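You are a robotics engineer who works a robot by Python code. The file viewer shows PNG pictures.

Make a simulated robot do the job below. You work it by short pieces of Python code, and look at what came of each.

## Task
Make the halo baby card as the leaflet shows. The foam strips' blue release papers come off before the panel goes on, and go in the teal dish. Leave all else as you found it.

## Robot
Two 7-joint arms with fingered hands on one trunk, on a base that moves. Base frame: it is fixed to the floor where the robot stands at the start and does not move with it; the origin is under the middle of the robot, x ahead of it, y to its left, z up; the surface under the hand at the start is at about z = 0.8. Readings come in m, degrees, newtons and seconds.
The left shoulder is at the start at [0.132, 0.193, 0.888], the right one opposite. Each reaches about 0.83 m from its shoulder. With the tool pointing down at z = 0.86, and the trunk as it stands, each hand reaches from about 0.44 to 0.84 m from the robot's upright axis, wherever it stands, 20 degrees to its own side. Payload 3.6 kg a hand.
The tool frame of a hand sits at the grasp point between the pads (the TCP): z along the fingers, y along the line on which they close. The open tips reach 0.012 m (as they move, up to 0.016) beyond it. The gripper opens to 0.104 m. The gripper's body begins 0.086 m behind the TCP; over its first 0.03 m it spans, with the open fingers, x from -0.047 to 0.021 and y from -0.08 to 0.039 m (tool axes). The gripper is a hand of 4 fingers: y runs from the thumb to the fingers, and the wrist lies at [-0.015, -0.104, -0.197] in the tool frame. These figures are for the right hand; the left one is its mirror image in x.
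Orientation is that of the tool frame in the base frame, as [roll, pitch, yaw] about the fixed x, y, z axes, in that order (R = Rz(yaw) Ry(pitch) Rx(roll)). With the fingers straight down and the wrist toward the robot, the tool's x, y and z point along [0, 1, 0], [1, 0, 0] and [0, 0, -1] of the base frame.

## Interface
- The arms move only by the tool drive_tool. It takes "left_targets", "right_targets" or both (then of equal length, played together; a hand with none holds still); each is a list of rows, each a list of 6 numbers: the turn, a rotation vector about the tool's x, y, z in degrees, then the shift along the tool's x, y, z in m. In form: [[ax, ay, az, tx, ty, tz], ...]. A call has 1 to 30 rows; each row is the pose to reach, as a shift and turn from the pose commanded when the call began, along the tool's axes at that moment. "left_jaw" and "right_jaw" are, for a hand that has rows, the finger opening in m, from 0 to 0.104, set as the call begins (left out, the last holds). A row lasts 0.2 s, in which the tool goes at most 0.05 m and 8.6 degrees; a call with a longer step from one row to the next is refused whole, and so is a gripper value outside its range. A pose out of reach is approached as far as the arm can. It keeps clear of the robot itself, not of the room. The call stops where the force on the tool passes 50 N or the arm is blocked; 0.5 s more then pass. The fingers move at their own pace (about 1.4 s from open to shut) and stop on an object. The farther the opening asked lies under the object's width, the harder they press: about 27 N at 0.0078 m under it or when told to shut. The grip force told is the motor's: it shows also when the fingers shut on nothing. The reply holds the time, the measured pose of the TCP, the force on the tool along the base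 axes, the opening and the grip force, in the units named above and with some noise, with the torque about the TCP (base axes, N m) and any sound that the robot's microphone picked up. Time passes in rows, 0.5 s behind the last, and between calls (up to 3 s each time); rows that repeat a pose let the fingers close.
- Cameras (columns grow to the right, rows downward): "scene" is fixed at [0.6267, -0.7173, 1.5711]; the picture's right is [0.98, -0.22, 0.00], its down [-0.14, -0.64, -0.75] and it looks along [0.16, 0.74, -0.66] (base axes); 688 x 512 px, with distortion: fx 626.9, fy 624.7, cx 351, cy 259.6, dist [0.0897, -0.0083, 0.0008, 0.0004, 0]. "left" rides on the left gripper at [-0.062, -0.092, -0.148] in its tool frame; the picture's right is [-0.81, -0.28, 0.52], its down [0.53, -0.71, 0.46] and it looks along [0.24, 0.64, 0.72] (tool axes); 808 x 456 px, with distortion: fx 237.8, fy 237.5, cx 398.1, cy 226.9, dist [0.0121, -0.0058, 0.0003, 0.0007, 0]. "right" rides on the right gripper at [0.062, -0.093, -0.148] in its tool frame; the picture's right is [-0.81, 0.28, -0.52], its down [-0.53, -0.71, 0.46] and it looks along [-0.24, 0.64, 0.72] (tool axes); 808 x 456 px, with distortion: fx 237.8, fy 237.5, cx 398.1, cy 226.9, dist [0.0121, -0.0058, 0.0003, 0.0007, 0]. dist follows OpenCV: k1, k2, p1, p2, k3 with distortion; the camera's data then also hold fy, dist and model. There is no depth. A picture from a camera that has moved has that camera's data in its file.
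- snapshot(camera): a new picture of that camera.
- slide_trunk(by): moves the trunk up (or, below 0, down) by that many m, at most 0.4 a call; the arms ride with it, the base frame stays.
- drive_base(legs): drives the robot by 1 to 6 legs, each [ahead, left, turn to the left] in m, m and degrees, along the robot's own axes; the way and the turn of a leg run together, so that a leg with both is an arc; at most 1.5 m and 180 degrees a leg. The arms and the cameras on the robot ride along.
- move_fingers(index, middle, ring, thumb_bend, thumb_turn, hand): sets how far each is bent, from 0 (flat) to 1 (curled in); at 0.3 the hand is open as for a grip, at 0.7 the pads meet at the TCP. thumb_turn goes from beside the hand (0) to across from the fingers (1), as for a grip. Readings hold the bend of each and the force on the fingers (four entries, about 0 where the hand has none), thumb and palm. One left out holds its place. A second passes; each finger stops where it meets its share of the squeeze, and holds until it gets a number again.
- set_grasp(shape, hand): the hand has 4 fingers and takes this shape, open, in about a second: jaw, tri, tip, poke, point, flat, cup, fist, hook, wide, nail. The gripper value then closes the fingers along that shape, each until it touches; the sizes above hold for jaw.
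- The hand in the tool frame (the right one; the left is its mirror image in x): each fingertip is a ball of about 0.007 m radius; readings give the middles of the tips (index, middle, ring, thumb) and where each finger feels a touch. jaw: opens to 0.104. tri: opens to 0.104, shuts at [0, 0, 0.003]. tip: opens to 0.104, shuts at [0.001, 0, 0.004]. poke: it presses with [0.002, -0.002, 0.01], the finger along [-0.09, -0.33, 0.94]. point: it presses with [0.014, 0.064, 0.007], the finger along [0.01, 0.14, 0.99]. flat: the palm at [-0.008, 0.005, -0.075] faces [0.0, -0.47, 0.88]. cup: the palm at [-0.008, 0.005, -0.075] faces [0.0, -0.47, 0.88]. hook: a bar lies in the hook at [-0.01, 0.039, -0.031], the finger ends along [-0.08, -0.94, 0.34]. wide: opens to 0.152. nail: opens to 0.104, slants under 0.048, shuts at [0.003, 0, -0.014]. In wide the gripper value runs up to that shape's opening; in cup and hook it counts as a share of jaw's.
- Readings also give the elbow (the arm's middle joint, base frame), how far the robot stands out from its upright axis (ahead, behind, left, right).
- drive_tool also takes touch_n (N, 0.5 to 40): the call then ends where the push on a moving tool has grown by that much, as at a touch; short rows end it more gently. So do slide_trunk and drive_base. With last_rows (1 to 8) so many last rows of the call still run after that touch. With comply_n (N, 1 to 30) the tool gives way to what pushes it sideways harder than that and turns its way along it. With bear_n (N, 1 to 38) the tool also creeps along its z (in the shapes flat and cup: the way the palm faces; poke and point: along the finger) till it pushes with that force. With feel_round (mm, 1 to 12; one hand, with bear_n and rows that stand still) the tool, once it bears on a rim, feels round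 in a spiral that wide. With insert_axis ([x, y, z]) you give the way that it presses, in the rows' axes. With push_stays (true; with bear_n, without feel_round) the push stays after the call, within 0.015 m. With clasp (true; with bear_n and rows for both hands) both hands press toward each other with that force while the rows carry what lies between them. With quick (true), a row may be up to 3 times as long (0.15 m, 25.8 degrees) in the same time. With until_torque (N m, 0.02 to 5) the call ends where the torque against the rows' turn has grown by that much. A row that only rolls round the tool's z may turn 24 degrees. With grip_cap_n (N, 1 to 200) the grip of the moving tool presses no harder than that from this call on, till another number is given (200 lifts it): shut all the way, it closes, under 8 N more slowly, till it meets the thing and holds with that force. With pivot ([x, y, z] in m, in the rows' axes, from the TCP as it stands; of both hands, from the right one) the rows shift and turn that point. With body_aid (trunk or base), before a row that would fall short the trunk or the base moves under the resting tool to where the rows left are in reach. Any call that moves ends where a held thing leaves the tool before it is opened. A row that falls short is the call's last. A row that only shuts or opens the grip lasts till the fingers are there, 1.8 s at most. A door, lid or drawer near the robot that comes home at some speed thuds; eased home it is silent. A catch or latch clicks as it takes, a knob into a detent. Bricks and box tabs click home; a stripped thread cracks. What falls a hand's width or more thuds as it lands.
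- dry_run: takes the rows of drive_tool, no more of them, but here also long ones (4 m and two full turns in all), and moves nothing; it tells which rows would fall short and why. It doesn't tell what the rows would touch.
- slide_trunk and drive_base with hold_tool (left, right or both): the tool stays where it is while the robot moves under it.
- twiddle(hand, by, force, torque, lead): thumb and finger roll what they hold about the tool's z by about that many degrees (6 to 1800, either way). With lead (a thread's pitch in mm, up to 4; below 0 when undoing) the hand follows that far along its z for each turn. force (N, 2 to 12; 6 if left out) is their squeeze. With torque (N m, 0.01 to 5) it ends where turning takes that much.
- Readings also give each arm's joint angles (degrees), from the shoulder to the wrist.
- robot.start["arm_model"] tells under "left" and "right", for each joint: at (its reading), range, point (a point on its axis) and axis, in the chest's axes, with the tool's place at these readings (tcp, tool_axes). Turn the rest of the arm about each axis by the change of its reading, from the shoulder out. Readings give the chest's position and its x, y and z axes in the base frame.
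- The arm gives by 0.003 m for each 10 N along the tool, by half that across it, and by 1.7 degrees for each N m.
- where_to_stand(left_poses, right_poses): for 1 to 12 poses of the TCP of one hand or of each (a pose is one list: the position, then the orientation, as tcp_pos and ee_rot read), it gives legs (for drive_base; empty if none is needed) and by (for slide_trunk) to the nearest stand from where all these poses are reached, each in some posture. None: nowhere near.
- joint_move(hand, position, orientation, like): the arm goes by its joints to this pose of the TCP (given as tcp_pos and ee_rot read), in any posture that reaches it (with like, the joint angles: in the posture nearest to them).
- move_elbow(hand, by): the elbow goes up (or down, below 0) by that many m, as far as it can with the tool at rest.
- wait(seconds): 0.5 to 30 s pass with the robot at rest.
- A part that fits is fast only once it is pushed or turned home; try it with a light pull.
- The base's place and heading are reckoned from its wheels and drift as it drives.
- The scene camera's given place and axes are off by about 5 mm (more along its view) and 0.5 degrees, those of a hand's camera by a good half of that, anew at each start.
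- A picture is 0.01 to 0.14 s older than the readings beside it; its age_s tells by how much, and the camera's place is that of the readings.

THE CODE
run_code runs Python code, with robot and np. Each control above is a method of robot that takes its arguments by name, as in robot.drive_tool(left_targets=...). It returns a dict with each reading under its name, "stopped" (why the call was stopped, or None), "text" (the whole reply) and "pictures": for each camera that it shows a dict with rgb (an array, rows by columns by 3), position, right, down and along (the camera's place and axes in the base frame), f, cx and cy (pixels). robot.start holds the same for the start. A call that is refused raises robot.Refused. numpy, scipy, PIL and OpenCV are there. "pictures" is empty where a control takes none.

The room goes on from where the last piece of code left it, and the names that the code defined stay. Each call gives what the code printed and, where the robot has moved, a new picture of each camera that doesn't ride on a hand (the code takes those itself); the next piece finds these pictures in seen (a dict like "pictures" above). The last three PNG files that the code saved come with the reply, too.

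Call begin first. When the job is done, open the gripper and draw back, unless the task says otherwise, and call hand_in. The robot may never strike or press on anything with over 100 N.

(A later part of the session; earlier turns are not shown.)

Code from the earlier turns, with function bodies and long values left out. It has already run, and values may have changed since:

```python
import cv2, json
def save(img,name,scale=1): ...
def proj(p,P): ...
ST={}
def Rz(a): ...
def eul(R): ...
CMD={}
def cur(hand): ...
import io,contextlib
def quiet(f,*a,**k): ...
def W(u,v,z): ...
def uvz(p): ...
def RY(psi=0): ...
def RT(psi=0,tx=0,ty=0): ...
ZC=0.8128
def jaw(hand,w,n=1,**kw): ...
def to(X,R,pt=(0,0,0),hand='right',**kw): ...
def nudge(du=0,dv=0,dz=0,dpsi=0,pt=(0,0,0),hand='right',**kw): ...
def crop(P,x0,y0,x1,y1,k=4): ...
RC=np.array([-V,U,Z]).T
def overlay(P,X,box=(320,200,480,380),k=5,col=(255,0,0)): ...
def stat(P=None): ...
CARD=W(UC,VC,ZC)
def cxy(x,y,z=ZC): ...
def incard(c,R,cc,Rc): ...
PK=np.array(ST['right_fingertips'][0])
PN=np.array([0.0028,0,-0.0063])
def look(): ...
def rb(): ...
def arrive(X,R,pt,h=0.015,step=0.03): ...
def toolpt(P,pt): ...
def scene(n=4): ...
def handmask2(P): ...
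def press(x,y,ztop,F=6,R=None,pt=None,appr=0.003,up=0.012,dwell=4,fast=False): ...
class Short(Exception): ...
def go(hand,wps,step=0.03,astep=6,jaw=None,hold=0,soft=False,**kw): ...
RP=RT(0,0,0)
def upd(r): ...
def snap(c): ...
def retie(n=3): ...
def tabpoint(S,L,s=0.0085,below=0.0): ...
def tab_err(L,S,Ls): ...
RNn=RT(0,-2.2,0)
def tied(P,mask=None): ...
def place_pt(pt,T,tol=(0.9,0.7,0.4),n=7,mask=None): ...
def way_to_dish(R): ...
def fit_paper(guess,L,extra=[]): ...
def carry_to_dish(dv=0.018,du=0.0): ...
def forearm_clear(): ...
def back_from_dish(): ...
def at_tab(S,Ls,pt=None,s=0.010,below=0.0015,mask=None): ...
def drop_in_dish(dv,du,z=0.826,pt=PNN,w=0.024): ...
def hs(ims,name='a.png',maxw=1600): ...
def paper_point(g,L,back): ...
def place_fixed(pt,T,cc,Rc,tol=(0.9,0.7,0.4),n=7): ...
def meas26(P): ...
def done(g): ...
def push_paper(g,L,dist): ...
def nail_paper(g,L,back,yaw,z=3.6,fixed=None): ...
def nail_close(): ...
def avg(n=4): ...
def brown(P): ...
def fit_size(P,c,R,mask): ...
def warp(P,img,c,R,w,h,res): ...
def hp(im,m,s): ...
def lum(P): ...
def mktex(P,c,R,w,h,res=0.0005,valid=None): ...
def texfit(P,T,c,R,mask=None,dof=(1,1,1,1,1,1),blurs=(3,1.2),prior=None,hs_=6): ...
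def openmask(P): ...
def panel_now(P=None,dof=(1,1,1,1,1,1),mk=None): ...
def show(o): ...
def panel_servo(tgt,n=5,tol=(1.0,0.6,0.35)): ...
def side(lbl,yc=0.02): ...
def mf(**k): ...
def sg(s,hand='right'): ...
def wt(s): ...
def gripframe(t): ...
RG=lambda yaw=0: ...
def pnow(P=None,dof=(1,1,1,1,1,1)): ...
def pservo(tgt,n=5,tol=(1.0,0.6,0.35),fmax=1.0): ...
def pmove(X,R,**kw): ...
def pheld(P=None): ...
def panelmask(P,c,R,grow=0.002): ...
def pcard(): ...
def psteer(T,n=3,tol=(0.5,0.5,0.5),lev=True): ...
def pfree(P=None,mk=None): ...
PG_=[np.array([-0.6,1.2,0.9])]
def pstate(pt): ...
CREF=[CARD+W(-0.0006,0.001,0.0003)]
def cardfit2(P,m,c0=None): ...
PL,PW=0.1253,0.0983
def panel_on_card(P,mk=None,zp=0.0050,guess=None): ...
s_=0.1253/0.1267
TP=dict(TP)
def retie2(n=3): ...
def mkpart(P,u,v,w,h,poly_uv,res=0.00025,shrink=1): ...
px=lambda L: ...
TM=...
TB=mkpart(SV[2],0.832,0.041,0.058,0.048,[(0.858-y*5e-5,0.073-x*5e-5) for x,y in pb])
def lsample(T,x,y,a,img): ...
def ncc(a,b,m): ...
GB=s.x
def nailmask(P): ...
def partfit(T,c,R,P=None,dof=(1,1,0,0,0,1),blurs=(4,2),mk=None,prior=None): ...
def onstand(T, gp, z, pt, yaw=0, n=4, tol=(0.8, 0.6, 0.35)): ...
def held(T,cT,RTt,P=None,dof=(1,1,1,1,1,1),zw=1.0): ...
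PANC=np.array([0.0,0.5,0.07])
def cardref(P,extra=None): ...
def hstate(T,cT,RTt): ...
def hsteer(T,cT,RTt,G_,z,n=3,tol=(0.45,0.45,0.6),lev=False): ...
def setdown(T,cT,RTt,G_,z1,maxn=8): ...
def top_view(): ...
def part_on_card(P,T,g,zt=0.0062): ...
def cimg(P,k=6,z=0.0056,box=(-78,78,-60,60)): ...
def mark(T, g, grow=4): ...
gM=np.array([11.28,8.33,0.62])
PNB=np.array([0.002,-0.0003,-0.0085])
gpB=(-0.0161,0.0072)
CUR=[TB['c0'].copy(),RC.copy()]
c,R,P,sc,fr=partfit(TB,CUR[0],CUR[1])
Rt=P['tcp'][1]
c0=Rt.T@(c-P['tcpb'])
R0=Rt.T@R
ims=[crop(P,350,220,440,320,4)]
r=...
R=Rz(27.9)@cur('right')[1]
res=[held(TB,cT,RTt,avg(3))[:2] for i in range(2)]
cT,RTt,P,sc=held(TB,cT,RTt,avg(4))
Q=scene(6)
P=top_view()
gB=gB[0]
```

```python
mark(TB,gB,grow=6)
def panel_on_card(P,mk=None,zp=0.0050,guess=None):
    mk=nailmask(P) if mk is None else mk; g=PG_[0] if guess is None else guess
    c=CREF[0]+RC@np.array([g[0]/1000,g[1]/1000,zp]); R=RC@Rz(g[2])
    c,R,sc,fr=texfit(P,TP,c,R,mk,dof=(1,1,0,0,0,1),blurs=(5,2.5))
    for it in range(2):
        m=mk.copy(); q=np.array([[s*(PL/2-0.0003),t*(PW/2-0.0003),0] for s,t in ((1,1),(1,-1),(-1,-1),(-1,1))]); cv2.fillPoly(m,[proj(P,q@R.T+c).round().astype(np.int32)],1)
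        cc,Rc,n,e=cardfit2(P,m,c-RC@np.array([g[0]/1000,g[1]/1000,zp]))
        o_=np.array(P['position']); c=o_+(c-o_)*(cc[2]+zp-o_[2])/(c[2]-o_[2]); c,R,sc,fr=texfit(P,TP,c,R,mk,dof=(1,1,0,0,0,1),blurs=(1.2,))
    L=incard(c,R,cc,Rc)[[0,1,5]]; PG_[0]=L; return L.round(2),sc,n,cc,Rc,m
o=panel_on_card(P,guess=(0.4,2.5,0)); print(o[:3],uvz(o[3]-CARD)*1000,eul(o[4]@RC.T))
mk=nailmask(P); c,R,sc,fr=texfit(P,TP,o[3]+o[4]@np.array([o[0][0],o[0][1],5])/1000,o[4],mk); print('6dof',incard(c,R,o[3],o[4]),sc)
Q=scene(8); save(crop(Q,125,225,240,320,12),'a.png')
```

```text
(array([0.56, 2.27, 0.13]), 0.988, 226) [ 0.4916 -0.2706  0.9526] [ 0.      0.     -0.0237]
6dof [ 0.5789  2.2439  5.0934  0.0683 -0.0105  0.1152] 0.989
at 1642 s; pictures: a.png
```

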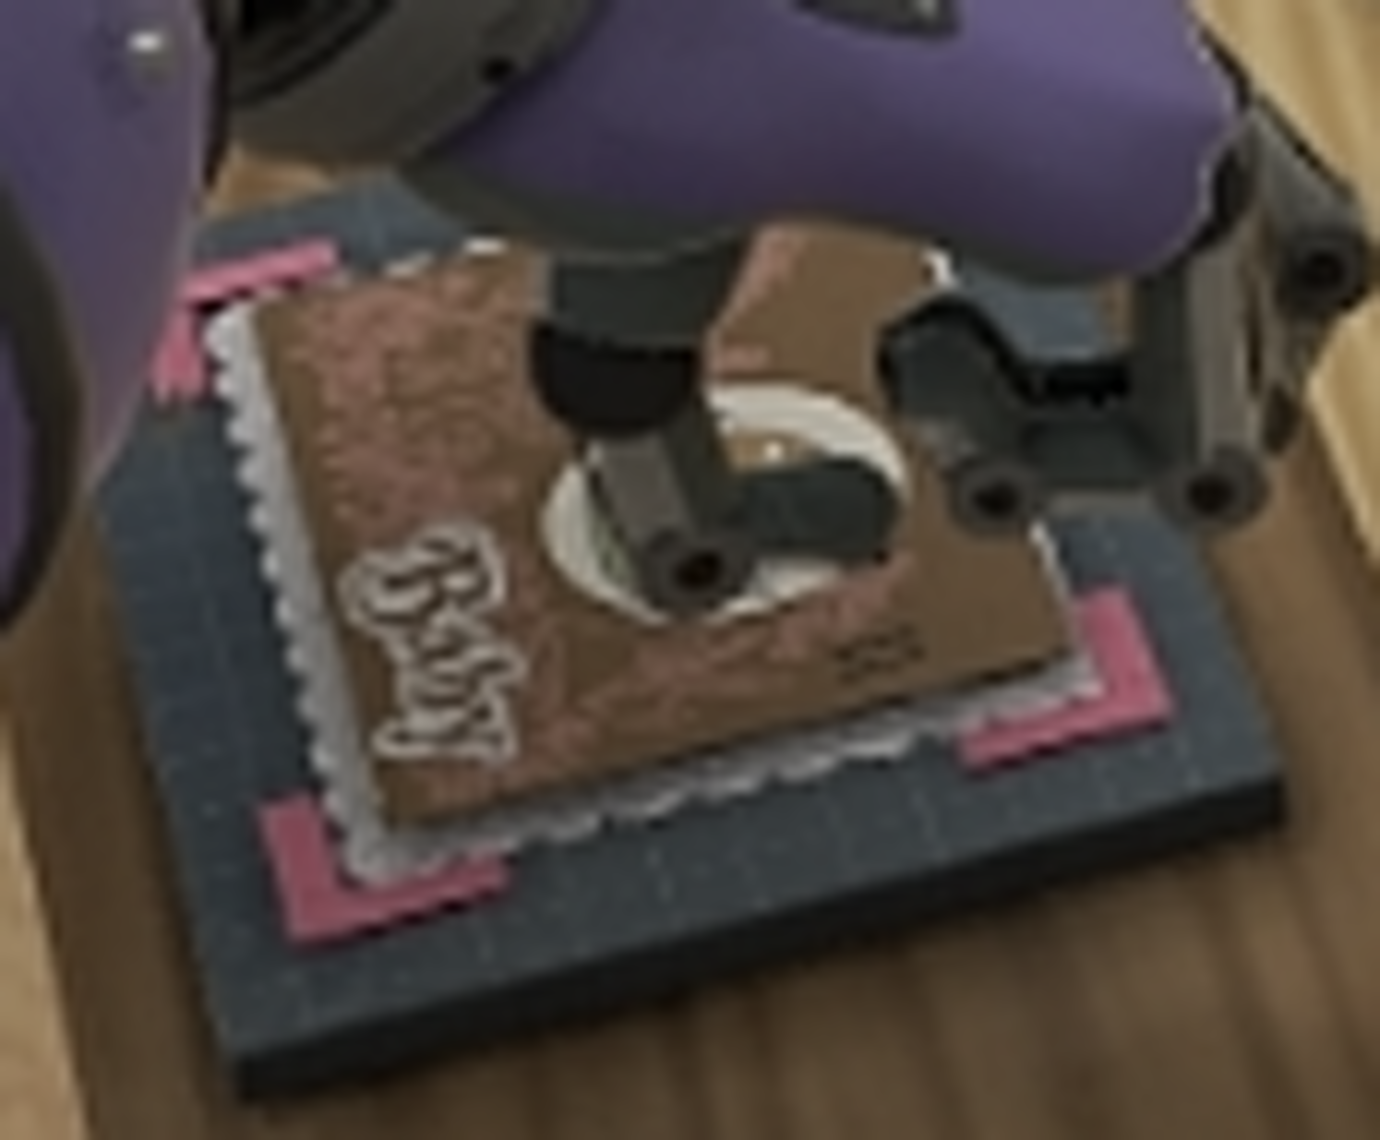

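```python
sg('tip'); CMD.clear(); wt(1.0); jaw('right',0.05,4,grip_cap_n=12); rb(); PI_=np.array(ST['right_fingertips'][0]); print(PI_)
RI=RT(0,9,0)
def pstate(pt):
    P=look(); o=panel_on_card(P,mk=handmask2(P)); L=o[4].T@(toolpt(P,pt)-o[3])*1000; f=max(ST['right_finger forces']); print('  tip',L.round(1),'panel',o[0],o[1],o[2],'card',(uvz(o[3]-CARD)*1000).round(1),f,ST['right_mean force']); return L,o[0],f
start=(0,61.0); z=7.9
to(cxy(*start,0.85),RI,PI_); arrive(cxy(*start,ZC+z/1000+0.001),RI,PI_,h=0.014)
for i in range(4):
    L,g,f=pstate(PI_); d=(np.array([*start,z])-L)/1000
    if np.abs(d).max()<0.0006 or f>0.8: break
    k=0.9 if np.abs(d).max()>0.003 else 0.6; nudge(du=d[1]*k,dv=-d[0]*k,dz=d[2]*k,step=0.004,hold=2)
g0=g.copy()
for i in range(16):
    nudge(du=-0.0005,dv=0.00005,dz=float(np.clip(z-L[2],-0.5,0.5))*0.0004,hold=2); L,g,f=pstate(PI_)
    if g[1]<0.75 or f>1.5: break
```

```text
[-0.001   0.0318  0.0039]
  tip [-0.  60.2 15.2] panel [0.38 2.29 0.13] 0.904 194 card [1.5 0.8 0.8] 0.1 [0.14, -0.2, 0.15]
  tip [-0.6 61.3  8.7] panel [0.4  2.28 0.13] 0.902 195 card [1.  0.3 0.6] 0.1 [0.15, -0.28, 0.25]
  tip [-0.6 61.3  8.9] panel [0.39 2.27 0.14] 0.901 191 card [1.1 0.2 0.6] 0.1 [-0.11, -0.37, 0.03]
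  tip [-0.9 60.4  7.9] panel [0.39 2.31 0.16] 0.899 195 card [ 1.  -0.   0.7] 0.1 [-0.08, 0.41, -0.01]
  tip [ 0.  60.   7.8] panel [0.4  2.31 0.14] 0.89 192 card [1.2 1.2 0.8] 0.1 [-0.07, -0.51, 0.3]
  tip [ 0.  60.1  7.8] panel [0.38 2.33 0.14] 0.889 193 card [1.2 1.2 0.8] 0.1 [-0.31, -0.14, 0.22]
  tip [-0.4 59.1  7.9] panel [0.37 2.27 0.15] 0.886 195 card [ 0.7 -0.1  0.6] 0.1 [-0.05, -0.04, 0.08]
  tip [-0.4 59.1  7.9] panel [0.39 2.28 0.17] 0.887 186 card [ 0.7 -0.1  0.5] 0.1 [-0.31, -0.07, -0.56]
  tip [-0.4 59.1  7.8] panel [0.37 2.28 0.16] 0.886 195 card [ 0.6 -0.1  0.6] 0.0 [-0.04, -0.14, -0.15]
  tip [ 0.3 57.8  8. ] panel [0.38 2.29 0.16] 0.878 195 card [ 1.3 -0.1  1.3] 0.1 [-0.49, -0.34, -0.16]
  tip [-1.  57.3  8.1] panel [0.38 2.23 0.23] 0.883 193 card [ 1.   0.8 -0.4] 0.1 [0.08, 0.15, 0.3]
  tip [-1.1 57.3  8.1] panel [0.39 2.19 0.26] 0.884 193 card [ 1.   0.8 -0.4] 0.1 [0.82, 0.0, 0.22]
  tip [-1.5 56.4  8. ] panel [0.34 1.4  0.51] 0.883 203 card [ 2.  -0.1  0.6] 0.1 [0.17, -0.17, 0.28]
  tip [-1.  55.1  8.3] panel [0.56 0.18 0.49] 0.879 224 card [1.8 0.8 0.5] 0.1 [-0.46, 0.2, 0.14]
at 1658 s; pictures: scene
```

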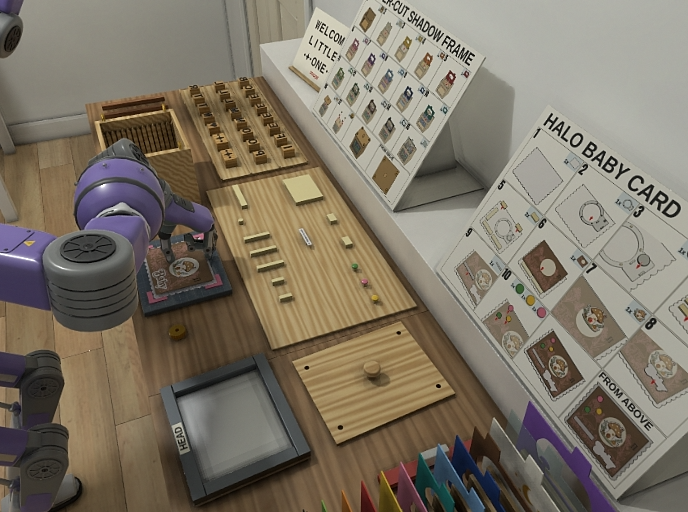

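```python
nudge(du=0.002); nudge(dz=0.025,step=0.007)
sg('nail'); CMD.clear(); wt(1.0); jaw('right',0.001,8,grip_cap_n=5); rb()
def allstate(pt,P=None,parts=(('M',TM),)):
    P=P or look(); o=panel_on_card(P); g=o[0]; cc,Rc=o[3],o[4]; out=[]
    Rp=Rc@Rz(g[2]-PANC[2]); cp=cc+Rc@np.array([g[0],g[1],0])/1000-Rp@np.array([PANC[0],PANC[1],0])/1000   # card frame as it rides with the panel
    for nm,T in parts:
        q=ONP[nm]; c,R,_,sc,fr=partfit(T,cp+Rp@np.array([q[0]/1000,q[1]/1000,0.0062]),Rp@Rz(q[2]),P,blurs=(4,2)); out.append((nm,incard(c,R,cp,Rp)[[0,1,5]].round(2),sc))
    L=Rc.T@(toolpt(P,pt)-cc)*1000; print('  tip',L.round(1),'panel',g,o[1],out,'F',ST['right_mean force']); return L,g,out
ONP={'M':gM.copy(),'B':gB.copy()}
P=top_view(); allstate(PN,P,(('M',TM),('B',TB)))
to(cxy(44,6,0.84),RNn,PN); arrive(cxy(44,6,ZC+0.007),RNn,PN,h=0.010); nudge(dz=-0.005,step=0.003,hold=2)
for i in range(14):
    L,g,out=allstate(PN)
    if ST['right_mean force'][2]>0.6: break
    nudge(dz=-0.0005,hold=3)
```

```text
tip [98.4 43.2 63.7] panel [0.71 0.1  0.39] 0.987 [('M', array([11.29,  8.33,  0.63]), 0.981), ('B', array([ 29.18, -33.48,  29.92]), 0.992)] F [0.2, -0.34, 0.07]
  tip [42.8  6.1  7.3] panel [ 0.56 -0.12  0.42] 0.985 [('M', array([11.09,  8.15,  0.67]), 0.964)] F [-0.25, 0.26, 0.03]
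  tip [42.9  6.   7.3] panel [ 0.56 -0.09  0.45] 0.985 [('M', array([11.1 ,  8.14,  0.64]), 0.962)] F [0.37, -0.12, 0.06]
  tip [43.   6.   6.3] panel [ 0.59 -0.06  0.46] 0.985 [('M', array([11.12,  8.13,  0.61]), 0.966)] F [-0.16, 0.01, -0.09]
  tip [43.   6.   6.4] panel [ 0.59 -0.06  0.47] 0.984 [('M', array([11.12,  8.13,  0.61]), 0.965)] F [0.23, -0.25, -0.2]
  tip [43.9  5.6  5.5] panel [ 0.54 -0.03  0.49] 0.984 [('M', array([11.14,  8.15,  0.64]), 0.971)] F [0.39, -0.24, 0.38]
  tip [43.8  5.6  5.5] panel [ 0.55 -0.03  0.49] 0.984 [('M', array([11.14,  8.15,  0.61]), 0.971)] F [0.08, 0.19, 0.19]
  tip [43.8  5.6  5.5] panel [ 0.55 -0.04  0.49] 0.984 [('M', array([11.14,  8.15,  0.61]), 0.97)] F [-0.02, -0.13, 0.05]
  tip [43.9  5.6  4.4] panel [ 0.6  -0.08  0.48] 0.983 [('M', array([11.12,  8.13,  0.62]), 0.966)] F [-0.19, -0.2, 0.14]
  tip [43.8  5.6  3.3] panel [ 0.58 -0.05  0.48] 0.984 [('M', array([11.1 ,  8.13,  0.69]), 0.963)] F [0.02, -0.12, -0.3]
  tip [43.8  5.6  3.4] panel [ 0.6  -0.08  0.45] 0.984 [('M', array([11.09,  8.14,  0.7 ]), 0.962)] F [-0.08, 0.05, -0.36]
  tip [42.9  6.1  2.7] panel [0.57 0.03 0.52] 0.984 [('M', array([11.16,  8.11,  0.54]), 0.969)] F [0.07, 0.06, 0.72]
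at 1681 s; pictures: scene
```

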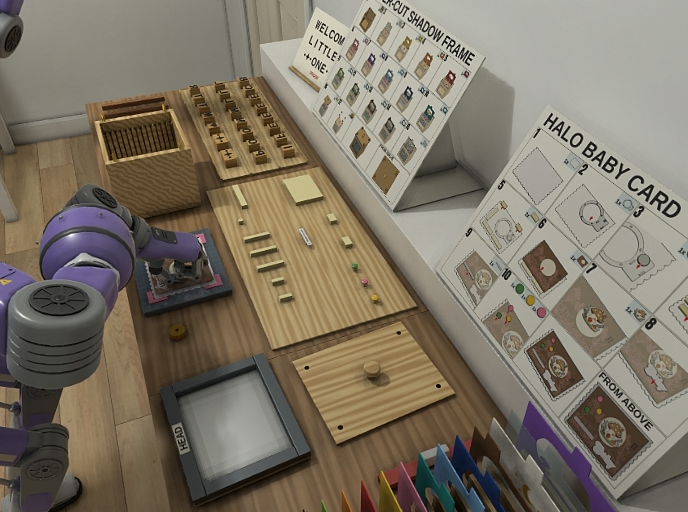

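```python
TP['w']/=s_; TP['h']/=s_; TP['res']/=s_; PL,PW=0.1267,0.0994; ZPT=0.0033; ZST=0.0045
panel_on_card.__defaults__=(None,ZPT,None)
def allstate(pt,P=None,parts=(('M',TM),)):
    P=P or look(); o=panel_on_card(P); g=o[0]; cc,Rc=o[3],o[4]; out=[]
    Rp=Rc@Rz(g[2]-PANC[2]); cp=cc+Rc@np.array([g[0],g[1],0])/1000-Rp@np.array([PANC[0],PANC[1],0])/1000
    for nm,T in parts:
        q=ONP[nm]; c,R,_,sc,fr=partfit(T,cp+Rp@np.array([q[0]/1000,q[1]/1000,ZST]),Rp@Rz(q[2]),P,blurs=(4,2)); out.append((nm,incard(c,R,cp,Rp)[[0,1,5]].round(2),sc))
    L=Rc.T@(toolpt(P,pt)-cc)*1000; print('  tip',L.round(1),'panel',g,o[1],out,'F',ST['right_mean force']); return L,g,out
part_on_card.__defaults__=(ZST,)
nudge(dz=0.0005,hold=3); L,g0,out0=allstate(PN)
for i in range(12):
    dz=0.0003 if ST['right_mean force'][2]>0.6 else float(np.clip(3.15-L[2],-0.4,0.4))*0.0006
    nudge(dv=0.0007,dz=dz,hold=3); L,g,out=allstate(PN)
    if abs(g[0]-g0[0])>0.35 or abs(out[0][1][0]-out0[0][1][0])>0.35: break
```

```text
tip [43.   6.1  2.9] panel [0.79 1.24 0.55] 0.982 [('M', array([11.35,  8.18,  0.46]), 0.978)] F [0.36, -0.16, 0.42]
  tip [43.   6.1  2.9] panel [0.78 1.24 0.55] 0.982 [('M', array([11.35,  8.19,  0.46]), 0.978)] F [-0.17, -0.11, 0.43]
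  tip [41.6  5.5  2.8] panel [0.79 1.19 0.5 ] 0.984 [('M', array([11.33,  8.19,  0.53]), 0.979)] F [-0.23, 0.12, 0.01]
  tip [40.7  5.9  3.8] panel [0.79 1.05 0.47] 0.984 [('M', array([11.28,  8.21,  0.5 ]), 0.979)] F [-0.22, 0.02, 0.02]
  tip [40.7  5.8  3.8] panel [0.81 1.06 0.47] 0.983 [('M', array([11.31,  8.21,  0.5 ]), 0.981)] F [0.06, 0.13, 0.11]
  tip [39.8  6.3  2.8] panel [0.45 1.16 0.57] 0.984 [('M', array([11.3 ,  8.2 ,  0.47]), 0.98)] F [-0.18, -0.11, 0.23]
  tip [39.8  6.3  2.8] panel [0.44 1.15 0.56] 0.984 [('M', array([11.3 ,  8.21,  0.49]), 0.98)] F [-0.11, -0.12, 0.24]
at 1687 s; pictures: scene
```

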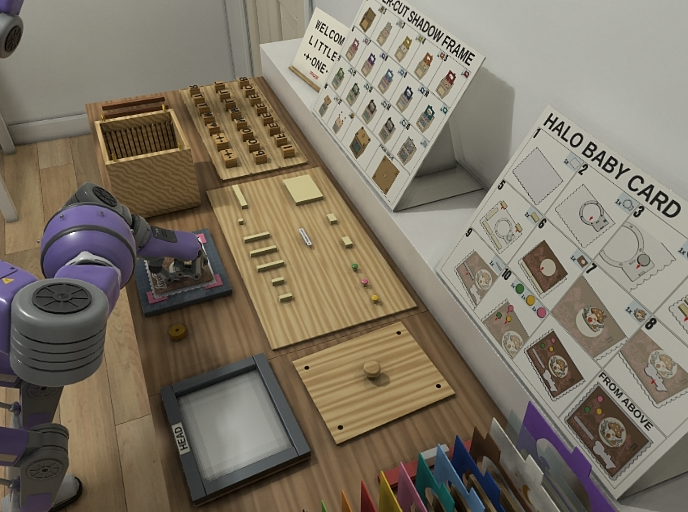

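```python
for i in range(3):
    if L[2]>3.25: break
    nudge(dz=0.0003,hold=3); L,g,out=allstate(PN)
g0,out0=g,out
for i in range(6):
    nudge(dv=0.0006,dz=float(np.clip(3.5-L[2],-0.3,0.4))*0.0004,hold=3); L,g,out=allstate(PN)
    if abs(g[0]-g0[0])>0.35 or abs(out[0][1][0]-out0[0][1][0])>0.35: break
save(crop(look(),310,200,470,340,6),'a.png')
```

```text
tip [39.3  6.3  3.4] panel [0.13 1.11 0.61] 0.984 [('M', array([11.3 ,  8.19,  0.49]), 0.979)] F [-0.16, -0.12, 0.1]
  tip [38.4  6.7  3.2] panel [0.18 1.06 0.6 ] 0.984 [('M', array([11.25,  8.2 ,  0.53]), 0.977)] F [0.08, -0.26, 0.13]
  tip [38.4  6.7  3.3] panel [0.17 1.1  0.61] 0.985 [('M', array([11.27,  8.2 ,  0.53]), 0.977)] F [0.31, 0.06, -0.05]
  tip [37.1  6.1  3.4] panel [0.16 1.06 0.59] 0.986 [('M', array([11.24,  8.2 ,  0.5 ]), 0.975)] F [-0.1, 0.01, 0.34]
  tip [37.1  6.2  3.4] panel [0.18 1.08 0.6 ] 0.985 [('M', array([11.24,  8.2 ,  0.5 ]), 0.975)] F [0.18, 0.14, 0.25]
  tip [36.1  6.5  3.6] panel [0.13 1.11 0.63] 0.983 [('M', array([11.27,  8.2 ,  0.56]), 0.977)] F [0.03, 0.23, 0.17]
  tip [35.8  5.5  3.6] panel [0.19 1.14 0.59] 0.983 [('M', array([11.3 ,  8.19,  0.46]), 0.978)] F [0.1, 0.22, 0.07]
at 1693 s; pictures: scene, a.png
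```

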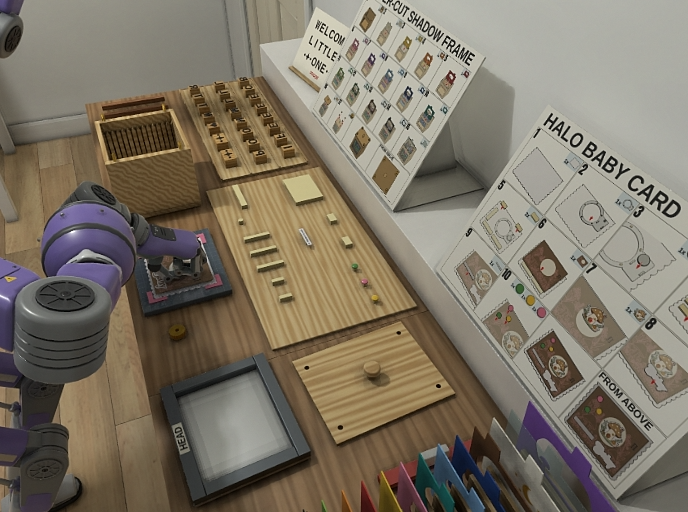

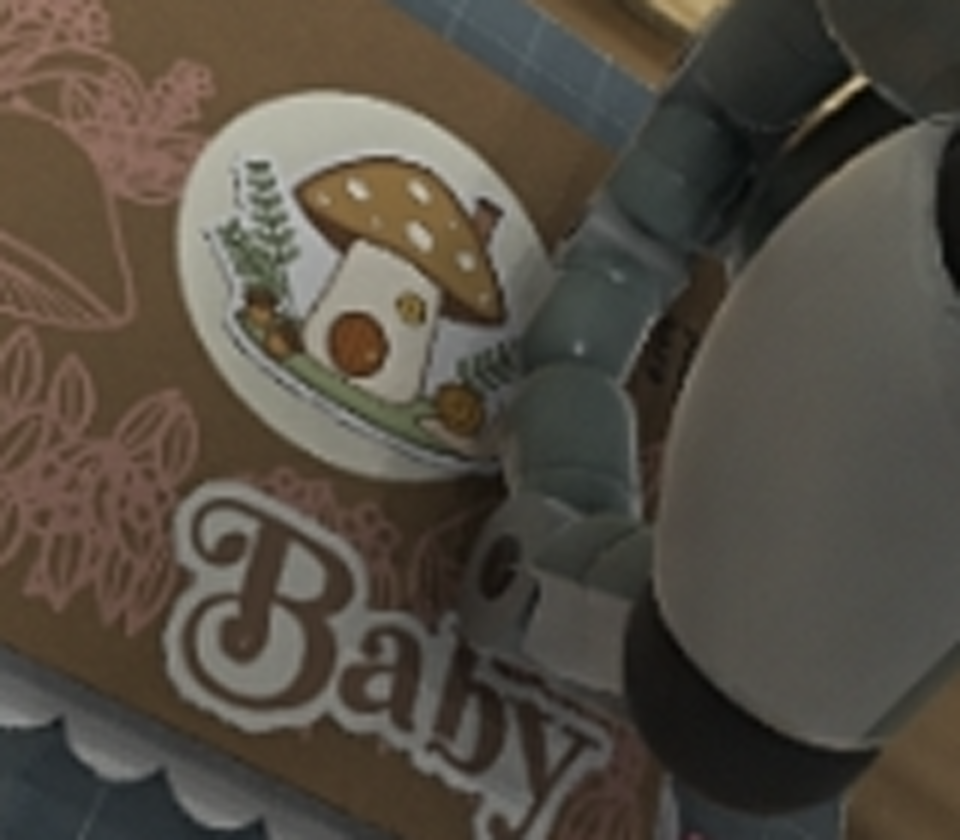

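```python
nudge(dz=0.003,hold=1); nudge(dv=0.020,du=0.002,step=0.006,hold=2); L,g,out=allstate(PN); nudge(dz=-0.0015,hold=2)
for i in range(12):
    L,g,out=allstate(PN)
    if ST['right_mean force'][2]>0.5: break
    nudge(dz=-0.0003,hold=4)
g0,out0=g,out
for i in range(5):
    nudge(dv=0.0005,hold=4); L,g,out=allstate(PN)
    if abs(g[0]-g0[0])>0.35 or abs(out[0][1][0]-out0[0][1][0])>0.35: break
nudge(dz=0.003,step=0.001); nudge(dz=0.02,step=0.008)
P=top_view(); allstate(PN,P,(('M',TM),('B',TB)))
```

```text
tip [15.8  8.1  6.7] panel [0.33 1.1  0.7 ] 0.96 [('M', array([11.2 ,  8.16,  0.32]), 0.957)] F [0.52, 0.12, 0.34]
  tip [15.9  8.1  5.2] panel [0.36 1.1  0.66] 0.961 [('M', array([11.2 ,  8.14,  0.34]), 0.958)] F [-0.11, -0.37, -0.15]
  tip [15.8  8.   5.3] panel [0.39 1.11 0.66] 0.961 [('M', array([11.19,  8.16,  0.39]), 0.959)] F [0.18, 0.07, -0.03]
  tip [15.8  8.   4.3] panel [0.39 1.13 0.68] 0.963 [('M', array([11.22,  8.17,  0.42]), 0.962)] F [0.07, 0.15, -0.22]
  tip [15.8  8.1  4.3] panel [0.37 1.12 0.69] 0.961 [('M', array([11.22,  8.17,  0.47]), 0.963)] F [-0.08, -0.23, -0.29]
  tip [15.8  8.1  4.3] panel [0.38 1.12 0.68] 0.961 [('M', array([11.22,  8.17,  0.47]), 0.962)] F [0.01, 0.13, 0.06]
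  tip [15.8  8.   4.3] panel [0.38 1.12 0.68] 0.961 [('M', array([11.22,  8.16,  0.43]), 0.962)] F [-0.1, -0.27, 0.17]
  tip [15.8  8.   4.3] panel [0.38 1.12 0.67] 0.962 [('M', array([11.22,  8.16,  0.42]), 0.962)] F [0.04, 0.27, -0.29]
  tip [15.8  8.   3.4] panel [0.36 1.08 0.65] 0.963 [('M', array([11.23,  8.1 ,  0.37]), 0.964)] F [0.05, -0.25, 0.72]
  tip [15.8  8.   3.4] panel [0.35 1.07 0.65] 0.962 [('M', array([11.21,  8.1 ,  0.35]), 0.963)] F [0.2, -0.29, -0.01]
  tip [15.8  8.   3.4] panel [0.36 1.07 0.66] 0.962 [('M', array([11.22,  8.09,  0.31]), 0.964)] F [0.32, -0.17, 0.4]
  tip [14.5  7.5  3.5] panel [0.36 1.11 0.66] 0.959 [('M', array([11.24,  8.19,  0.7 ]), 0.958)] F [-0.07, 0.14, 0.06]
  tip [14.9  8.5  4.4] panel [0.37 1.14 0.69] 0.957 [('M', array([11.23,  8.11,  0.35]), 0.954)] F [0.04, 0.03, -0.21]
  tip [14.1  8.2  4. ] panel [0.35 1.11 0.66] 0.954 [('M', array([11.2 ,  8.19,  0.5 ]), 0.952)] F [0.04, -0.13, -0.23]
  tip [98.4 43.5 65.4] panel [-0.32  0.55  0.51] 0.987 [('M', array([11.36,  8.38,  0.58]), 0.988), ('B', array([ 29.41, -33.79,  29.87]), 0.992)] F [0.36, 0.15, 0.17]
at 1712 s; pictures: scene
```

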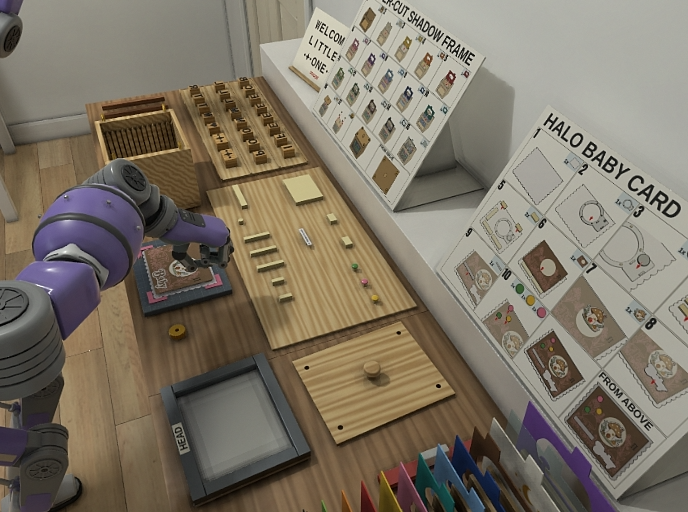

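```python
def TPs():
    T=dict(TP); T['w']*=s_; T['h']*=s_; T['res']*=s_; return T
def panel_on_card(P,mk=None,zp=0.0050,guess=None):
    mk=nailmask(P) if mk is None else mk; g=PG_[0] if guess is None else guess; T=TPs()
    c=CREF[0]+RC@np.array([g[0]/1000,g[1]/1000,zp]); R=RC@Rz(g[2])
    c,R,sc,fr=texfit(P,T,c,R,mk,dof=(1,1,0,0,0,1),blurs=(5,2.5))
    for it in range(2):
        m=mk.copy(); q=np.array([[s*(PL*s_/2-0.0003),t*(PW*s_/2-0.0003),0] for s,t in ((1,1),(1,-1),(-1,-1),(-1,1))]); cv2.fillPoly(m,[proj(P,q@R.T+c).round().astype(np.int32)],1)
        cc,Rc,n,e=cardfit2(P,m,c-RC@np.array([g[0]/1000,g[1]/1000,zp]))
        o_=np.array(P['position']); c=o_+(c-o_)*(cc[2]+zp-o_[2])/(c[2]-o_[2]); c,R,sc,fr=texfit(P,T,c,R,mk,dof=(1,1,0,0,0,1),blurs=(1.2,))
    L=incard(c,R,cc,Rc)[[0,1,5]]; PG_[0]=L; return L.round(2),sc,n,cc,Rc,m
def allstate(pt,P=None,parts=(('M',TM),)):
    P=P or look(); o=panel_on_card(P); g=o[0]; out=[]; cp,Rp,s=cardref(P)
    for nm,T in parts:
        q=ONP[nm]; c,R,_,sc,fr=partfit(T,cp+Rp@np.array([q[0]/1000,q[1]/1000,ZST]),Rp@Rz(q[2]),P,blurs=(4,2)); out.append((nm,incard(c,R,cp,Rp)[[0,1,5]].round(2).tolist(),sc))
    L=Rp.T@(toolpt(P,pt)-cp)*1000; print('  tip',L.round(1),'panel',g,o[1],out,'F',ST['right_mean force']); return L,g,out
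ZST=0.0041; part_on_card.__defaults__=(ZST,)
allstate(PN,P,(('M',TM),('B',TB)))
to(cxy(16,8,0.84),RNn,PN); arrive(cxy(16,8,ZC+0.006),RNn,PN,h=0.010); nudge(dz=-0.0065,step=0.003,hold=2)
for i in range(14):
    L,g,out=allstate(PN)
    if ST['right_mean force'][2]>1.0: break
    nudge(dz=-0.0004,hold=4)
g0,out0=g,out
for i in range(5):
    nudge(dv=0.0006,dz=-0.0002 if ST['right_mean force'][2]<0.6 else 0,hold=4); L,g,out=allstate(PN)
    if abs(g[0]-g0[0])>0.35 or abs(out[0][1][0]-out0[0][1][0])>0.35: break
nudge(dz=0.003,step=0.001); nudge(dz=0.02,step=0.008)
P=top_view(); allstate(PN,P,(('M',TM),('B',TB)))
```

```text
tip [99.1 42.6 65.5] panel [-0.01  0.12  0.5 ] 0.985 [('M', [11.32, 8.5, 0.57], 0.988), ('B', [29.42, -33.79, 29.86], 0.988)] F [0.36, 0.15, 0.17]
  tip [17.4  6.4  4. ] panel [-0.2  -0.03  0.67] 0.972 [('M', [11.3, 8.45, 0.43], 0.966)] F [-0.34, -0.16, -0.25]
  tip [17.2  7.   3.9] panel [-0.18 -0.01  0.65] 0.97 [('M', [11.29, 8.46, 0.47], 0.966)] F [-0.05, -0.03, 0.19]
  tip [17.3  7.   3.2] panel [-0.17 -0.05  0.61] 0.97 [('M', [11.3, 8.43, 0.47], 0.967)] F [0.09, 0.12, 0.55]
  tip [17.3  7.   3.2] panel [-0.16 -0.06  0.6 ] 0.97 [('M', [11.3, 8.43, 0.47], 0.967)] F [0.35, -0.12, 0.77]
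  tip [17.3  7.1  3. ] panel [-0.19 -0.1   0.6 ] 0.97 [('M', [11.3, 8.41, 0.46], 0.966)] F [0.48, -0.04, 1.31]
  tip [17.3  7.   3. ] panel [-0.2  -0.08  0.6 ] 0.97 [('M', [11.31, 8.41, 0.44], 0.966)] F [0.69, -0.08, 2.34]
  tip [16.4  7.4  3. ] panel [-0.13 -0.    0.65] 0.966 [('M', [11.29, 8.39, 0.45], 0.965)] F [-0.12, -0.59, 0.48]
  tip [15.6  7.8  2.9] panel [-0.19 -0.02  0.65] 0.963 [('M', [11.29, 8.39, 0.34], 0.964)] F [0.17, -0.68, 2.4]
  tip [15.6  7.8  2.9] panel [-0.19 -0.01  0.64] 0.964 [('M', [11.29, 8.39, 0.35], 0.964)] F [0.67, -0.73, 2.54]
  tip [14.6  7.3  3. ] panel [-0.24 -0.04  0.62] 0.962 [('M', [11.32, 8.45, 0.61], 0.958)] F [0.56, -0.93, 2.78]
  tip [102.3  42.9  64.7] panel [-0.05  0.06  0.46] 0.987 [('M', [11.34, 8.51, 0.55], 0.987), ('B', [29.45, -33.77, 29.85], 0.988)] F [0.46, -0.48, 0.28]
at 1729 s; pictures: scene
```

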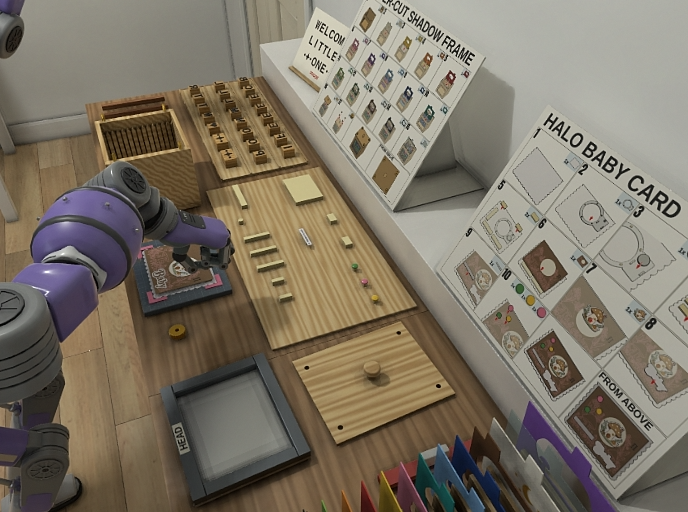

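```python
def nail_press(x,y,F,dwell=10,ztop=3.3,up=0.015,R=None):
    R=RNn if R is None else R
    to(cxy(x,y,ZC+0.022),R,PN); P=rb(); cp,Rp,s=cardref(P); off=cp-CARD
    if s<0.75 or np.linalg.norm(off)>0.005: off=np.zeros(3)
    X=cxy(x,y,ZC+ztop/1000+0.002)+off; to(X,R,PN,step=0.006,hold=2)
    p,Rm=cur('right'); r=quiet(go,'right',(p,Rm),hold=dwell,bear_n=F); 
    P=look(); print('press',(x,y),'F',ST['right_mean force'],ST['right_force'],'tip',(RC.T@(toolpt(P,PN)-CARD-off)*1000).round(1),r['stopped'],ST.get('sound'))
    CMD.clear(); rb(); nudge(dz=0.004,step=0.002); nudge(dz=up,step=0.008)
def edge_test(y=0,Fmax=1.5,maxmove=0.4):
    to(cxy(73.5,y,0.84),RNn,PN); arrive(cxy(73.5,y,ZC+0.0005),RNn,PN,h=0.012)
    for i in range(3):
        L,g,out=allstate(PN,parts=()); d=(np.array([73.0,y,0.3])-L)/1000
        if np.abs(d).max()<0.0007 or ST['right_mean force'][2]>1: break
        k=0.9 if np.abs(d).max()>0.003 else 0.6; nudge(du=d[1]*k,dv=-d[0]*k,dz=d[2]*k,step=0.004,hold=3)
    g0=g.copy()
    for i in range(16):
        nudge(dv=0.0005,hold=3); L,g,out=allstate(PN,parts=()); f=max(ST['right_finger forces']); Fv=-uvz(ST['right_mean force'])[1]
        if abs(g[0]-g0[0])>maxmove or Fv>Fmax: break
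    print('moved',(g-g0).round(2),'force',round(Fv,2),f)
    nudge(dv=-0.003); nudge(dz=0.022,step=0.008)
nail_press(-54,0,7)
edge_test(y=5)
```

```text
weak card fit 0.607 0.27
press (-54, 0) F [-0.7, -1.3, 5.56] [-0.6, -1.4, 5.7] tip [-53.5   0.1   2.2] None None
  tip [74.4  3.1  7.2] panel [-0.25  0.13  0.62] 0.98 [] F [-0.7, -1.3, 5.56]
  tip [73.7  3.5  7.1] panel [-0.26  0.13  0.61] 0.98 [] F [-0.29, 0.16, -0.08]
  tip [73.2  2.5  7.1] panel [-0.29  0.09  0.61] 0.98 [] F [0.17, -0.13, 0.29]
  tip [72.3  2.9  7.1] panel [-0.32  0.09  0.66] 0.979 [] F [0.2, -0.5, 0.2]
  tip [72.3  2.9  7.2] panel [-0.33  0.08  0.67] 0.979 [] F [0.16, -0.05, 0.41]
  tip [71.4  3.3  7.1] panel [-0.32  0.09  0.67] 0.978 [] F [0.03, 0.25, 0.11]
  tip [70.4  3.7  7.1] panel [-0.34  0.11  0.65] 0.976 [] F [0.09, -0.21, -0.17]
  tip [70.   2.8  7. ] panel [-0.3   0.05  0.61] 0.973 [] F [-0.09, 0.09, 0.05]
  tip [70.   2.8  7. ] panel [-0.29  0.07  0.61] 0.973 [] F [0.12, -0.18, -0.15]
  tip [69.   3.2  7. ] panel [-0.3   0.09  0.64] 0.972 [] F [-0.36, 0.22, -0.24]
  tip [69.   3.2  7. ] panel [-0.32  0.07  0.65] 0.971 [] F [0.09, -0.1, 0.31]
  tip [69.1  3.2  7. ] panel [-0.31  0.08  0.65] 0.972 [] F [-0.04, -0.33, 0.18]
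  tip [68.1  3.6  7. ] panel [-0.34  0.12  0.64] 0.973 [] F [0.11, 0.05, -0.15]
  tip [67.7  2.6  7. ] panel [-0.32  0.14  0.65] 0.972 [] F [0.04, 0.12, -0.01]
  tip [66.7  3.   7.1] panel [-0.33  0.2   0.69] 0.971 [] F [-0.13, -0.19, -0.13]
  tip [66.7  3.   7.1] panel [-0.33  0.2   0.68] 0.972 [] F [0.18, 0.19, 0.01]
  tip [65.5  2.5  7. ] panel [-0.29  0.12  0.67] 0.971 [] F [0.09, 0.32, -0.01]
moved [-0.04 -0.01  0.05] force -0.3 0.1
at 1754 s; pictures: scene
```

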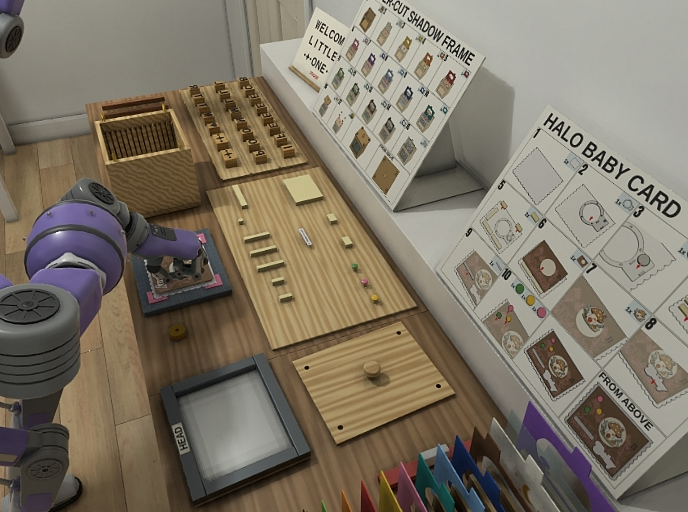

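```python
def edge_test(y=0,Fmax=1.5,maxmove=0.4,z=-0.3):
    to(cxy(73.5,y,0.84),RNn,PN); arrive(cxy(73.5,y,ZC+0.0005),RNn,PN,h=0.012); nudge(hold=3)
    for i in range(4):
        L,g,out=allstate(PN,parts=()); d=(np.array([72.5,y,z])-L)/1000
        if np.abs(d).max()<0.0008 or ST['right_mean force'][2]>1: break
        k=0.9 if np.abs(d).max()>0.003 else 0.6; nudge(du=d[1]*k,dv=-d[0]*k,dz=d[2]*k,step=0.004,hold=3)
    g0=g.copy()
    for i in range(16):
        nudge(dv=0.0005,hold=3); L,g,out=allstate(PN,parts=()); f=max(ST['right_finger forces']); Fv=-uvz(ST['right_mean force'])[1]
        if abs(g[0]-g0[0])>maxmove or Fv>Fmax: break
    print('moved',(g-g0).round(2),'force',round(Fv,2),f)
    nudge(dv=-0.003); nudge(dz=0.022,step=0.008)
edge_test(y=-5)
```

```text
tip [72.7 -7.3  7.7] panel [-0.22  0.13  0.63] 0.98 [] F [0.14, 0.02, 0.05]
  tip [71.9 -6.   0.7] panel [-0.24  0.12  0.64] 0.978 [] F [-0.07, -0.24, -0.13]
  tip [72.3 -5.  -0.5] panel [-0.28  0.09  0.66] 0.979 [] F [0.1, -0.26, 0.1]
  tip [72.3 -5.  -0.5] panel [-0.27  0.1   0.65] 0.978 [] F [0.16, -0.15, -0.27]
  tip [72.3 -5.  -0.5] panel [-0.26  0.11  0.65] 0.979 [] F [-0.18, -0.04, 0.01]
  tip [71.4 -4.6 -0.5] panel [-0.24  0.09  0.64] 0.977 [] F [-0.11, 0.03, 0.05]
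  tip [71.4 -4.6 -0.5] panel [-0.24  0.08  0.62] 0.977 [] F [-0.01, 0.15, 0.12]
  tip [70.5 -4.2 -0.3] panel [-0.29  0.15  0.69] 0.975 [] F [-0.15, 0.0, 0.1]
  tip [70.4 -4.3 -0.3] panel [-0.3   0.17  0.68] 0.975 [] F [-0.34, 0.09, -0.2]
  tip [71.  -4.3 -0.4] panel [-1.4   0.01  0.44] 0.976 [] F [-0.11, -0.03, -0.03]
moved [-1.12 -0.08 -0.22] force 0.01 0.1
at 1767 s; pictures: scene
```

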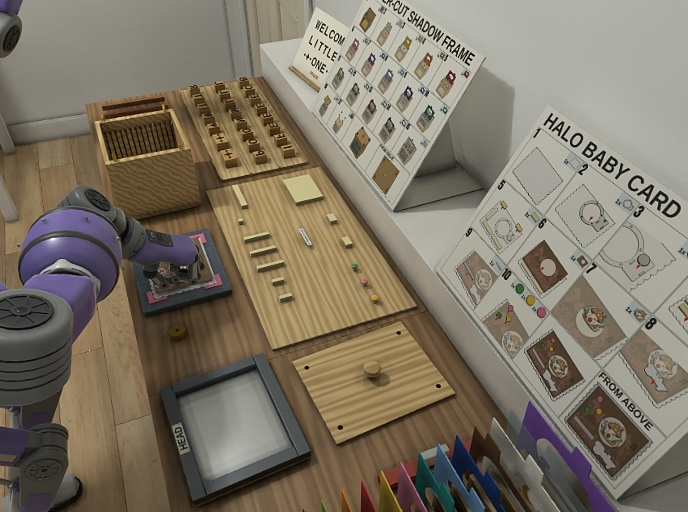

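```python
def edge_push(side,y=0,Fmax=1.5,until=None,maxmove=0.4,z=-0.3,verbose=False):
    x0=side*73.0
    to(cxy(x0,y,0.84),RNn,PN); arrive(cxy(x0,y,ZC+0.0005),RNn,PN,h=0.012); nudge(hold=3)
    def st():
        b=io.StringIO()
        with contextlib.redirect_stdout(b): o=allstate(PN,parts=())
        if verbose: print(b.getvalue().strip().split('\n')[-1])
        return o
    for i in range(4):
        L,g,out=st(); d=(np.array([side*72.6,y,z])-L)/1000
        if np.abs(d).max()<0.0008 or ST['right_mean force'][2]>1: break
        k=0.9 if np.abs(d).max()>0.003 else 0.6; nudge(du=d[1]*k,dv=-d[0]*k,dz=d[2]*k,step=0.004,hold=3)
    g0=g.copy()
    for i in range(20):
        nudge(dv=side*0.0004,hold=3); L,g,out=st(); f=max(ST['right_finger forces']); Fv=-side*uvz(ST['right_mean force'])[1]
        if (abs(g[0]-g0[0])>maxmove if until is None else until(g)) or Fv>Fmax: break
    print('edge',side,'tip',L.round(1),'panel',g,'moved',(g-g0).round(2),'force',round(Fv,2),f)
    nudge(dv=-side*0.003); nudge(dz=0.022,step=0.008)
edge_push(-1,y=3,until=lambda g:g[0]>-0.7,verbose=True)
P=top_view(); allstate(PN,P,(('M',TM),('B',TB)))
```

```text
tip [-71.5   1.4   6.6] panel [-1.62  0.11  0.57] 0.741 [] F [0.03, 0.14, 0.25]
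  tip [-72.7   3.1  -0.1] panel [-1.73  0.01  0.73] 0.735 [] F [0.07, 0.09, -0.14]
  tip [-71.7   3.4  -0.1] panel [-1.68  0.13  0.7 ] 0.738 [] F [-0.26, 0.03, -0.26]
  tip [-71.8   3.4  -0.2] panel [-1.68  0.07  0.64] 0.74 [] F [-0.01, -0.24, 0.14]
  tip [-70.7   3.2  -0.3] panel [-1.73  0.    0.77] 0.724 [] F [0.0, -0.25, 0.11]
  tip [-70.5   4.   -1.4] panel [-1.39  0.11  0.63] 0.741 [] F [0.06, -0.16, -0.06]
  tip [-70.6   4.   -1.3] panel [-1.34  0.16  0.62] 0.741 [] F [-0.04, 0.02, -0.1]
  tip [-69.5   3.9  -0.6] panel [-1.35 -0.    0.78] 0.739 [] F [0.09, 0.38, 0.05]
  tip [-69.6   3.8  -0.7] panel [-1.33  0.01  0.76] 0.74 [] F [0.03, 0.36, -0.24]
  tip [-69.6   3.9  -0.6] panel [-1.33  0.01  0.74] 0.737 [] F [0.06, -0.14, 0.04]
  tip [-69.6   3.7  -0.1] panel [-0.54  0.09  1.06] 0.723 [] F [-0.26, 0.25, 0.0]
edge -1 tip [-69.6   3.7  -0.1] panel [-0.54  0.09  1.06] moved [1.19 0.08 0.33] force 0.29 0.1
  tip [101.7  42.   63.3] panel [-0.28  0.25  0.65] 0.986 [('M', [11.35, 8.51, 0.55], 0.987), ('B', [29.36, -33.78, 29.78], 0.988)] F [0.14, -0.42, 0.33]
at 1783 s; pictures: scene
```

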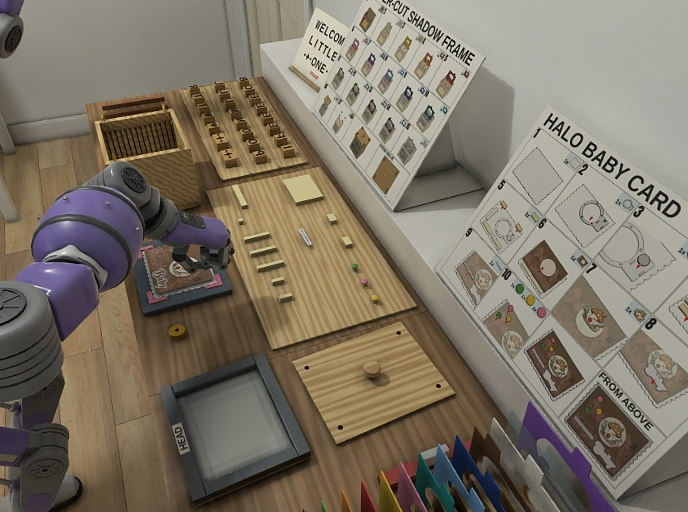

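```python
nail_press(-22,-3,14,dwell=22)
edge_push(1,y=-12,maxmove=0.3)
```

```text
weak card fit 0.737 0.38
press (-22, -3) F [-1.59, -2.69, 13.12] [-2.0, -0.7, 13.2] tip [-21.2  -0.6   0.9] None None
edge 1 tip [ 70.7 -12.3  -0.7] panel [-1.77  0.38  0.65] moved [-1.24  0.23 -0.04] force -0.05 0.1
at 1808 s; pictures: scene
```

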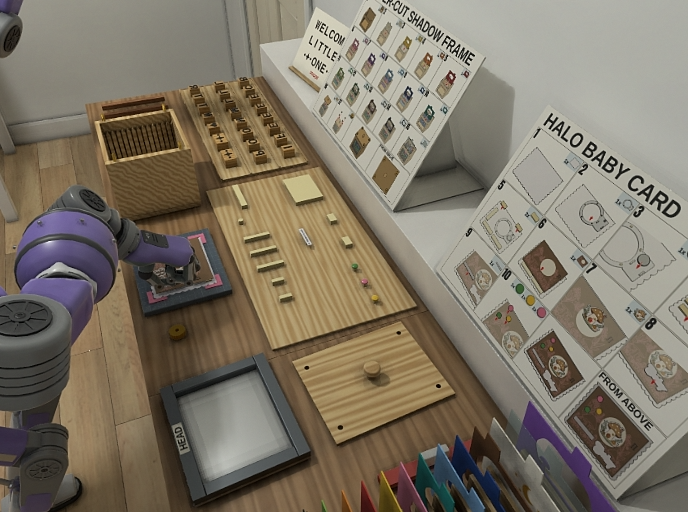

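```python
edge_push(-1,y=14,until=lambda g:g[0]>-0.8)
P=top_view(); allstate(PN,P,(('M',TM),('B',TB)))
```

```text
edge -1 tip [-69.9  14.9  -0.2] panel [-0.06  0.32  0.53] moved [ 1.95 -0.02 -0.17] force 0.09 0.2
  tip [101.4  44.2  62.9] panel [0.12 0.44 0.39] 0.986 [('M', [11.32, 8.51, 0.55], 0.988), ('B', [29.22, -33.79, 29.84], 0.986)] F [0.42, -0.21, 0.09]
at 1825 s; pictures: scene
```

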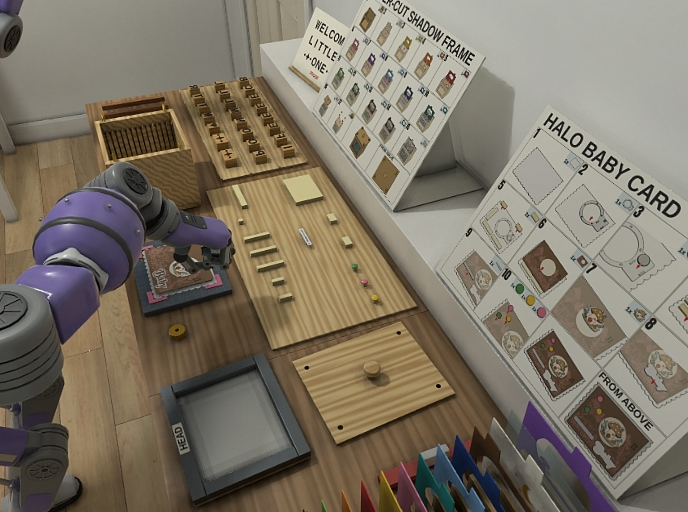

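```python
sg('poke'); CMD.clear(); wt(1.0); rb()
for x,y in ((-53,3),(-44,43),(51,43),(-29,-36.5),(57,-38)):
    try: press(x,y,ZC+0.0033,F=8.5,fast=True,dwell=9,up=0.010); print(ST.get('sound'))
    except Short as ex: print(ex)
    nudge(dz=0.003)
to(cxy(40,0,0.85),RP,PK)
sg('nail'); CMD.clear(); wt(1.0); jaw('right',0.001,8,grip_cap_n=5); rb()
P=top_view(); allstate(PN,P,(('M',TM),('B',TB)))
edge_push(1,y=-12,maxmove=0.3)
```

```text
press (-53, 3) ff [9.0, 0.1, 0.0, 0.0, 0.1, 0.0] F [0.02, -1.32, 8.51] touch [array([-57.2,   1.1, 818. ])]
None
press (-44, 43) ff [8.6, 0.0, 0.0, 0.0, 0.0, 0.1] F [-0.63, -0.12, 8.48] touch [array([-47.6,  43.1, 816.7])]
None
press (51, 43) ff [7.9, 0.0, 0.0, 0.0, 0.1, 0.0] F [-0.38, -0.32, 9.11] touch [array([ 48.9,  46. , 817. ])]
None
press (-29, -36.5) ff [10.6, 0.1, 0.1, 0.1, 0.0, 0.1] F [-1.77, -0.8, 9.41] touch [array([-32.4, -34.9, 818.7])]
None
right hand would fall short: row 1 (row 1: joint 4 at its end (1 is at the shoulder); short by 0.054 m and 0.0 degrees; the last pose is in reach with the trunk moved by 0.05 m; with body_aid the robot looks for a place from which the rows are in reach)
  tip [99.9 38.8 62.6] panel [-0.17  0.86  0.31] 0.987 [('M', [11.33, 8.51, 0.56], 0.989), ('B', [29.26, -33.74, 29.84], 0.988)] F [0.34, -0.05, -0.33]
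edge 1 tip [ 71.  -11.   -0.8] panel [-1.58  0.65 -0.02] moved [-1.44  0.02 -0.37] force -0.21 0.1
at 1890 s; pictures: scene
```

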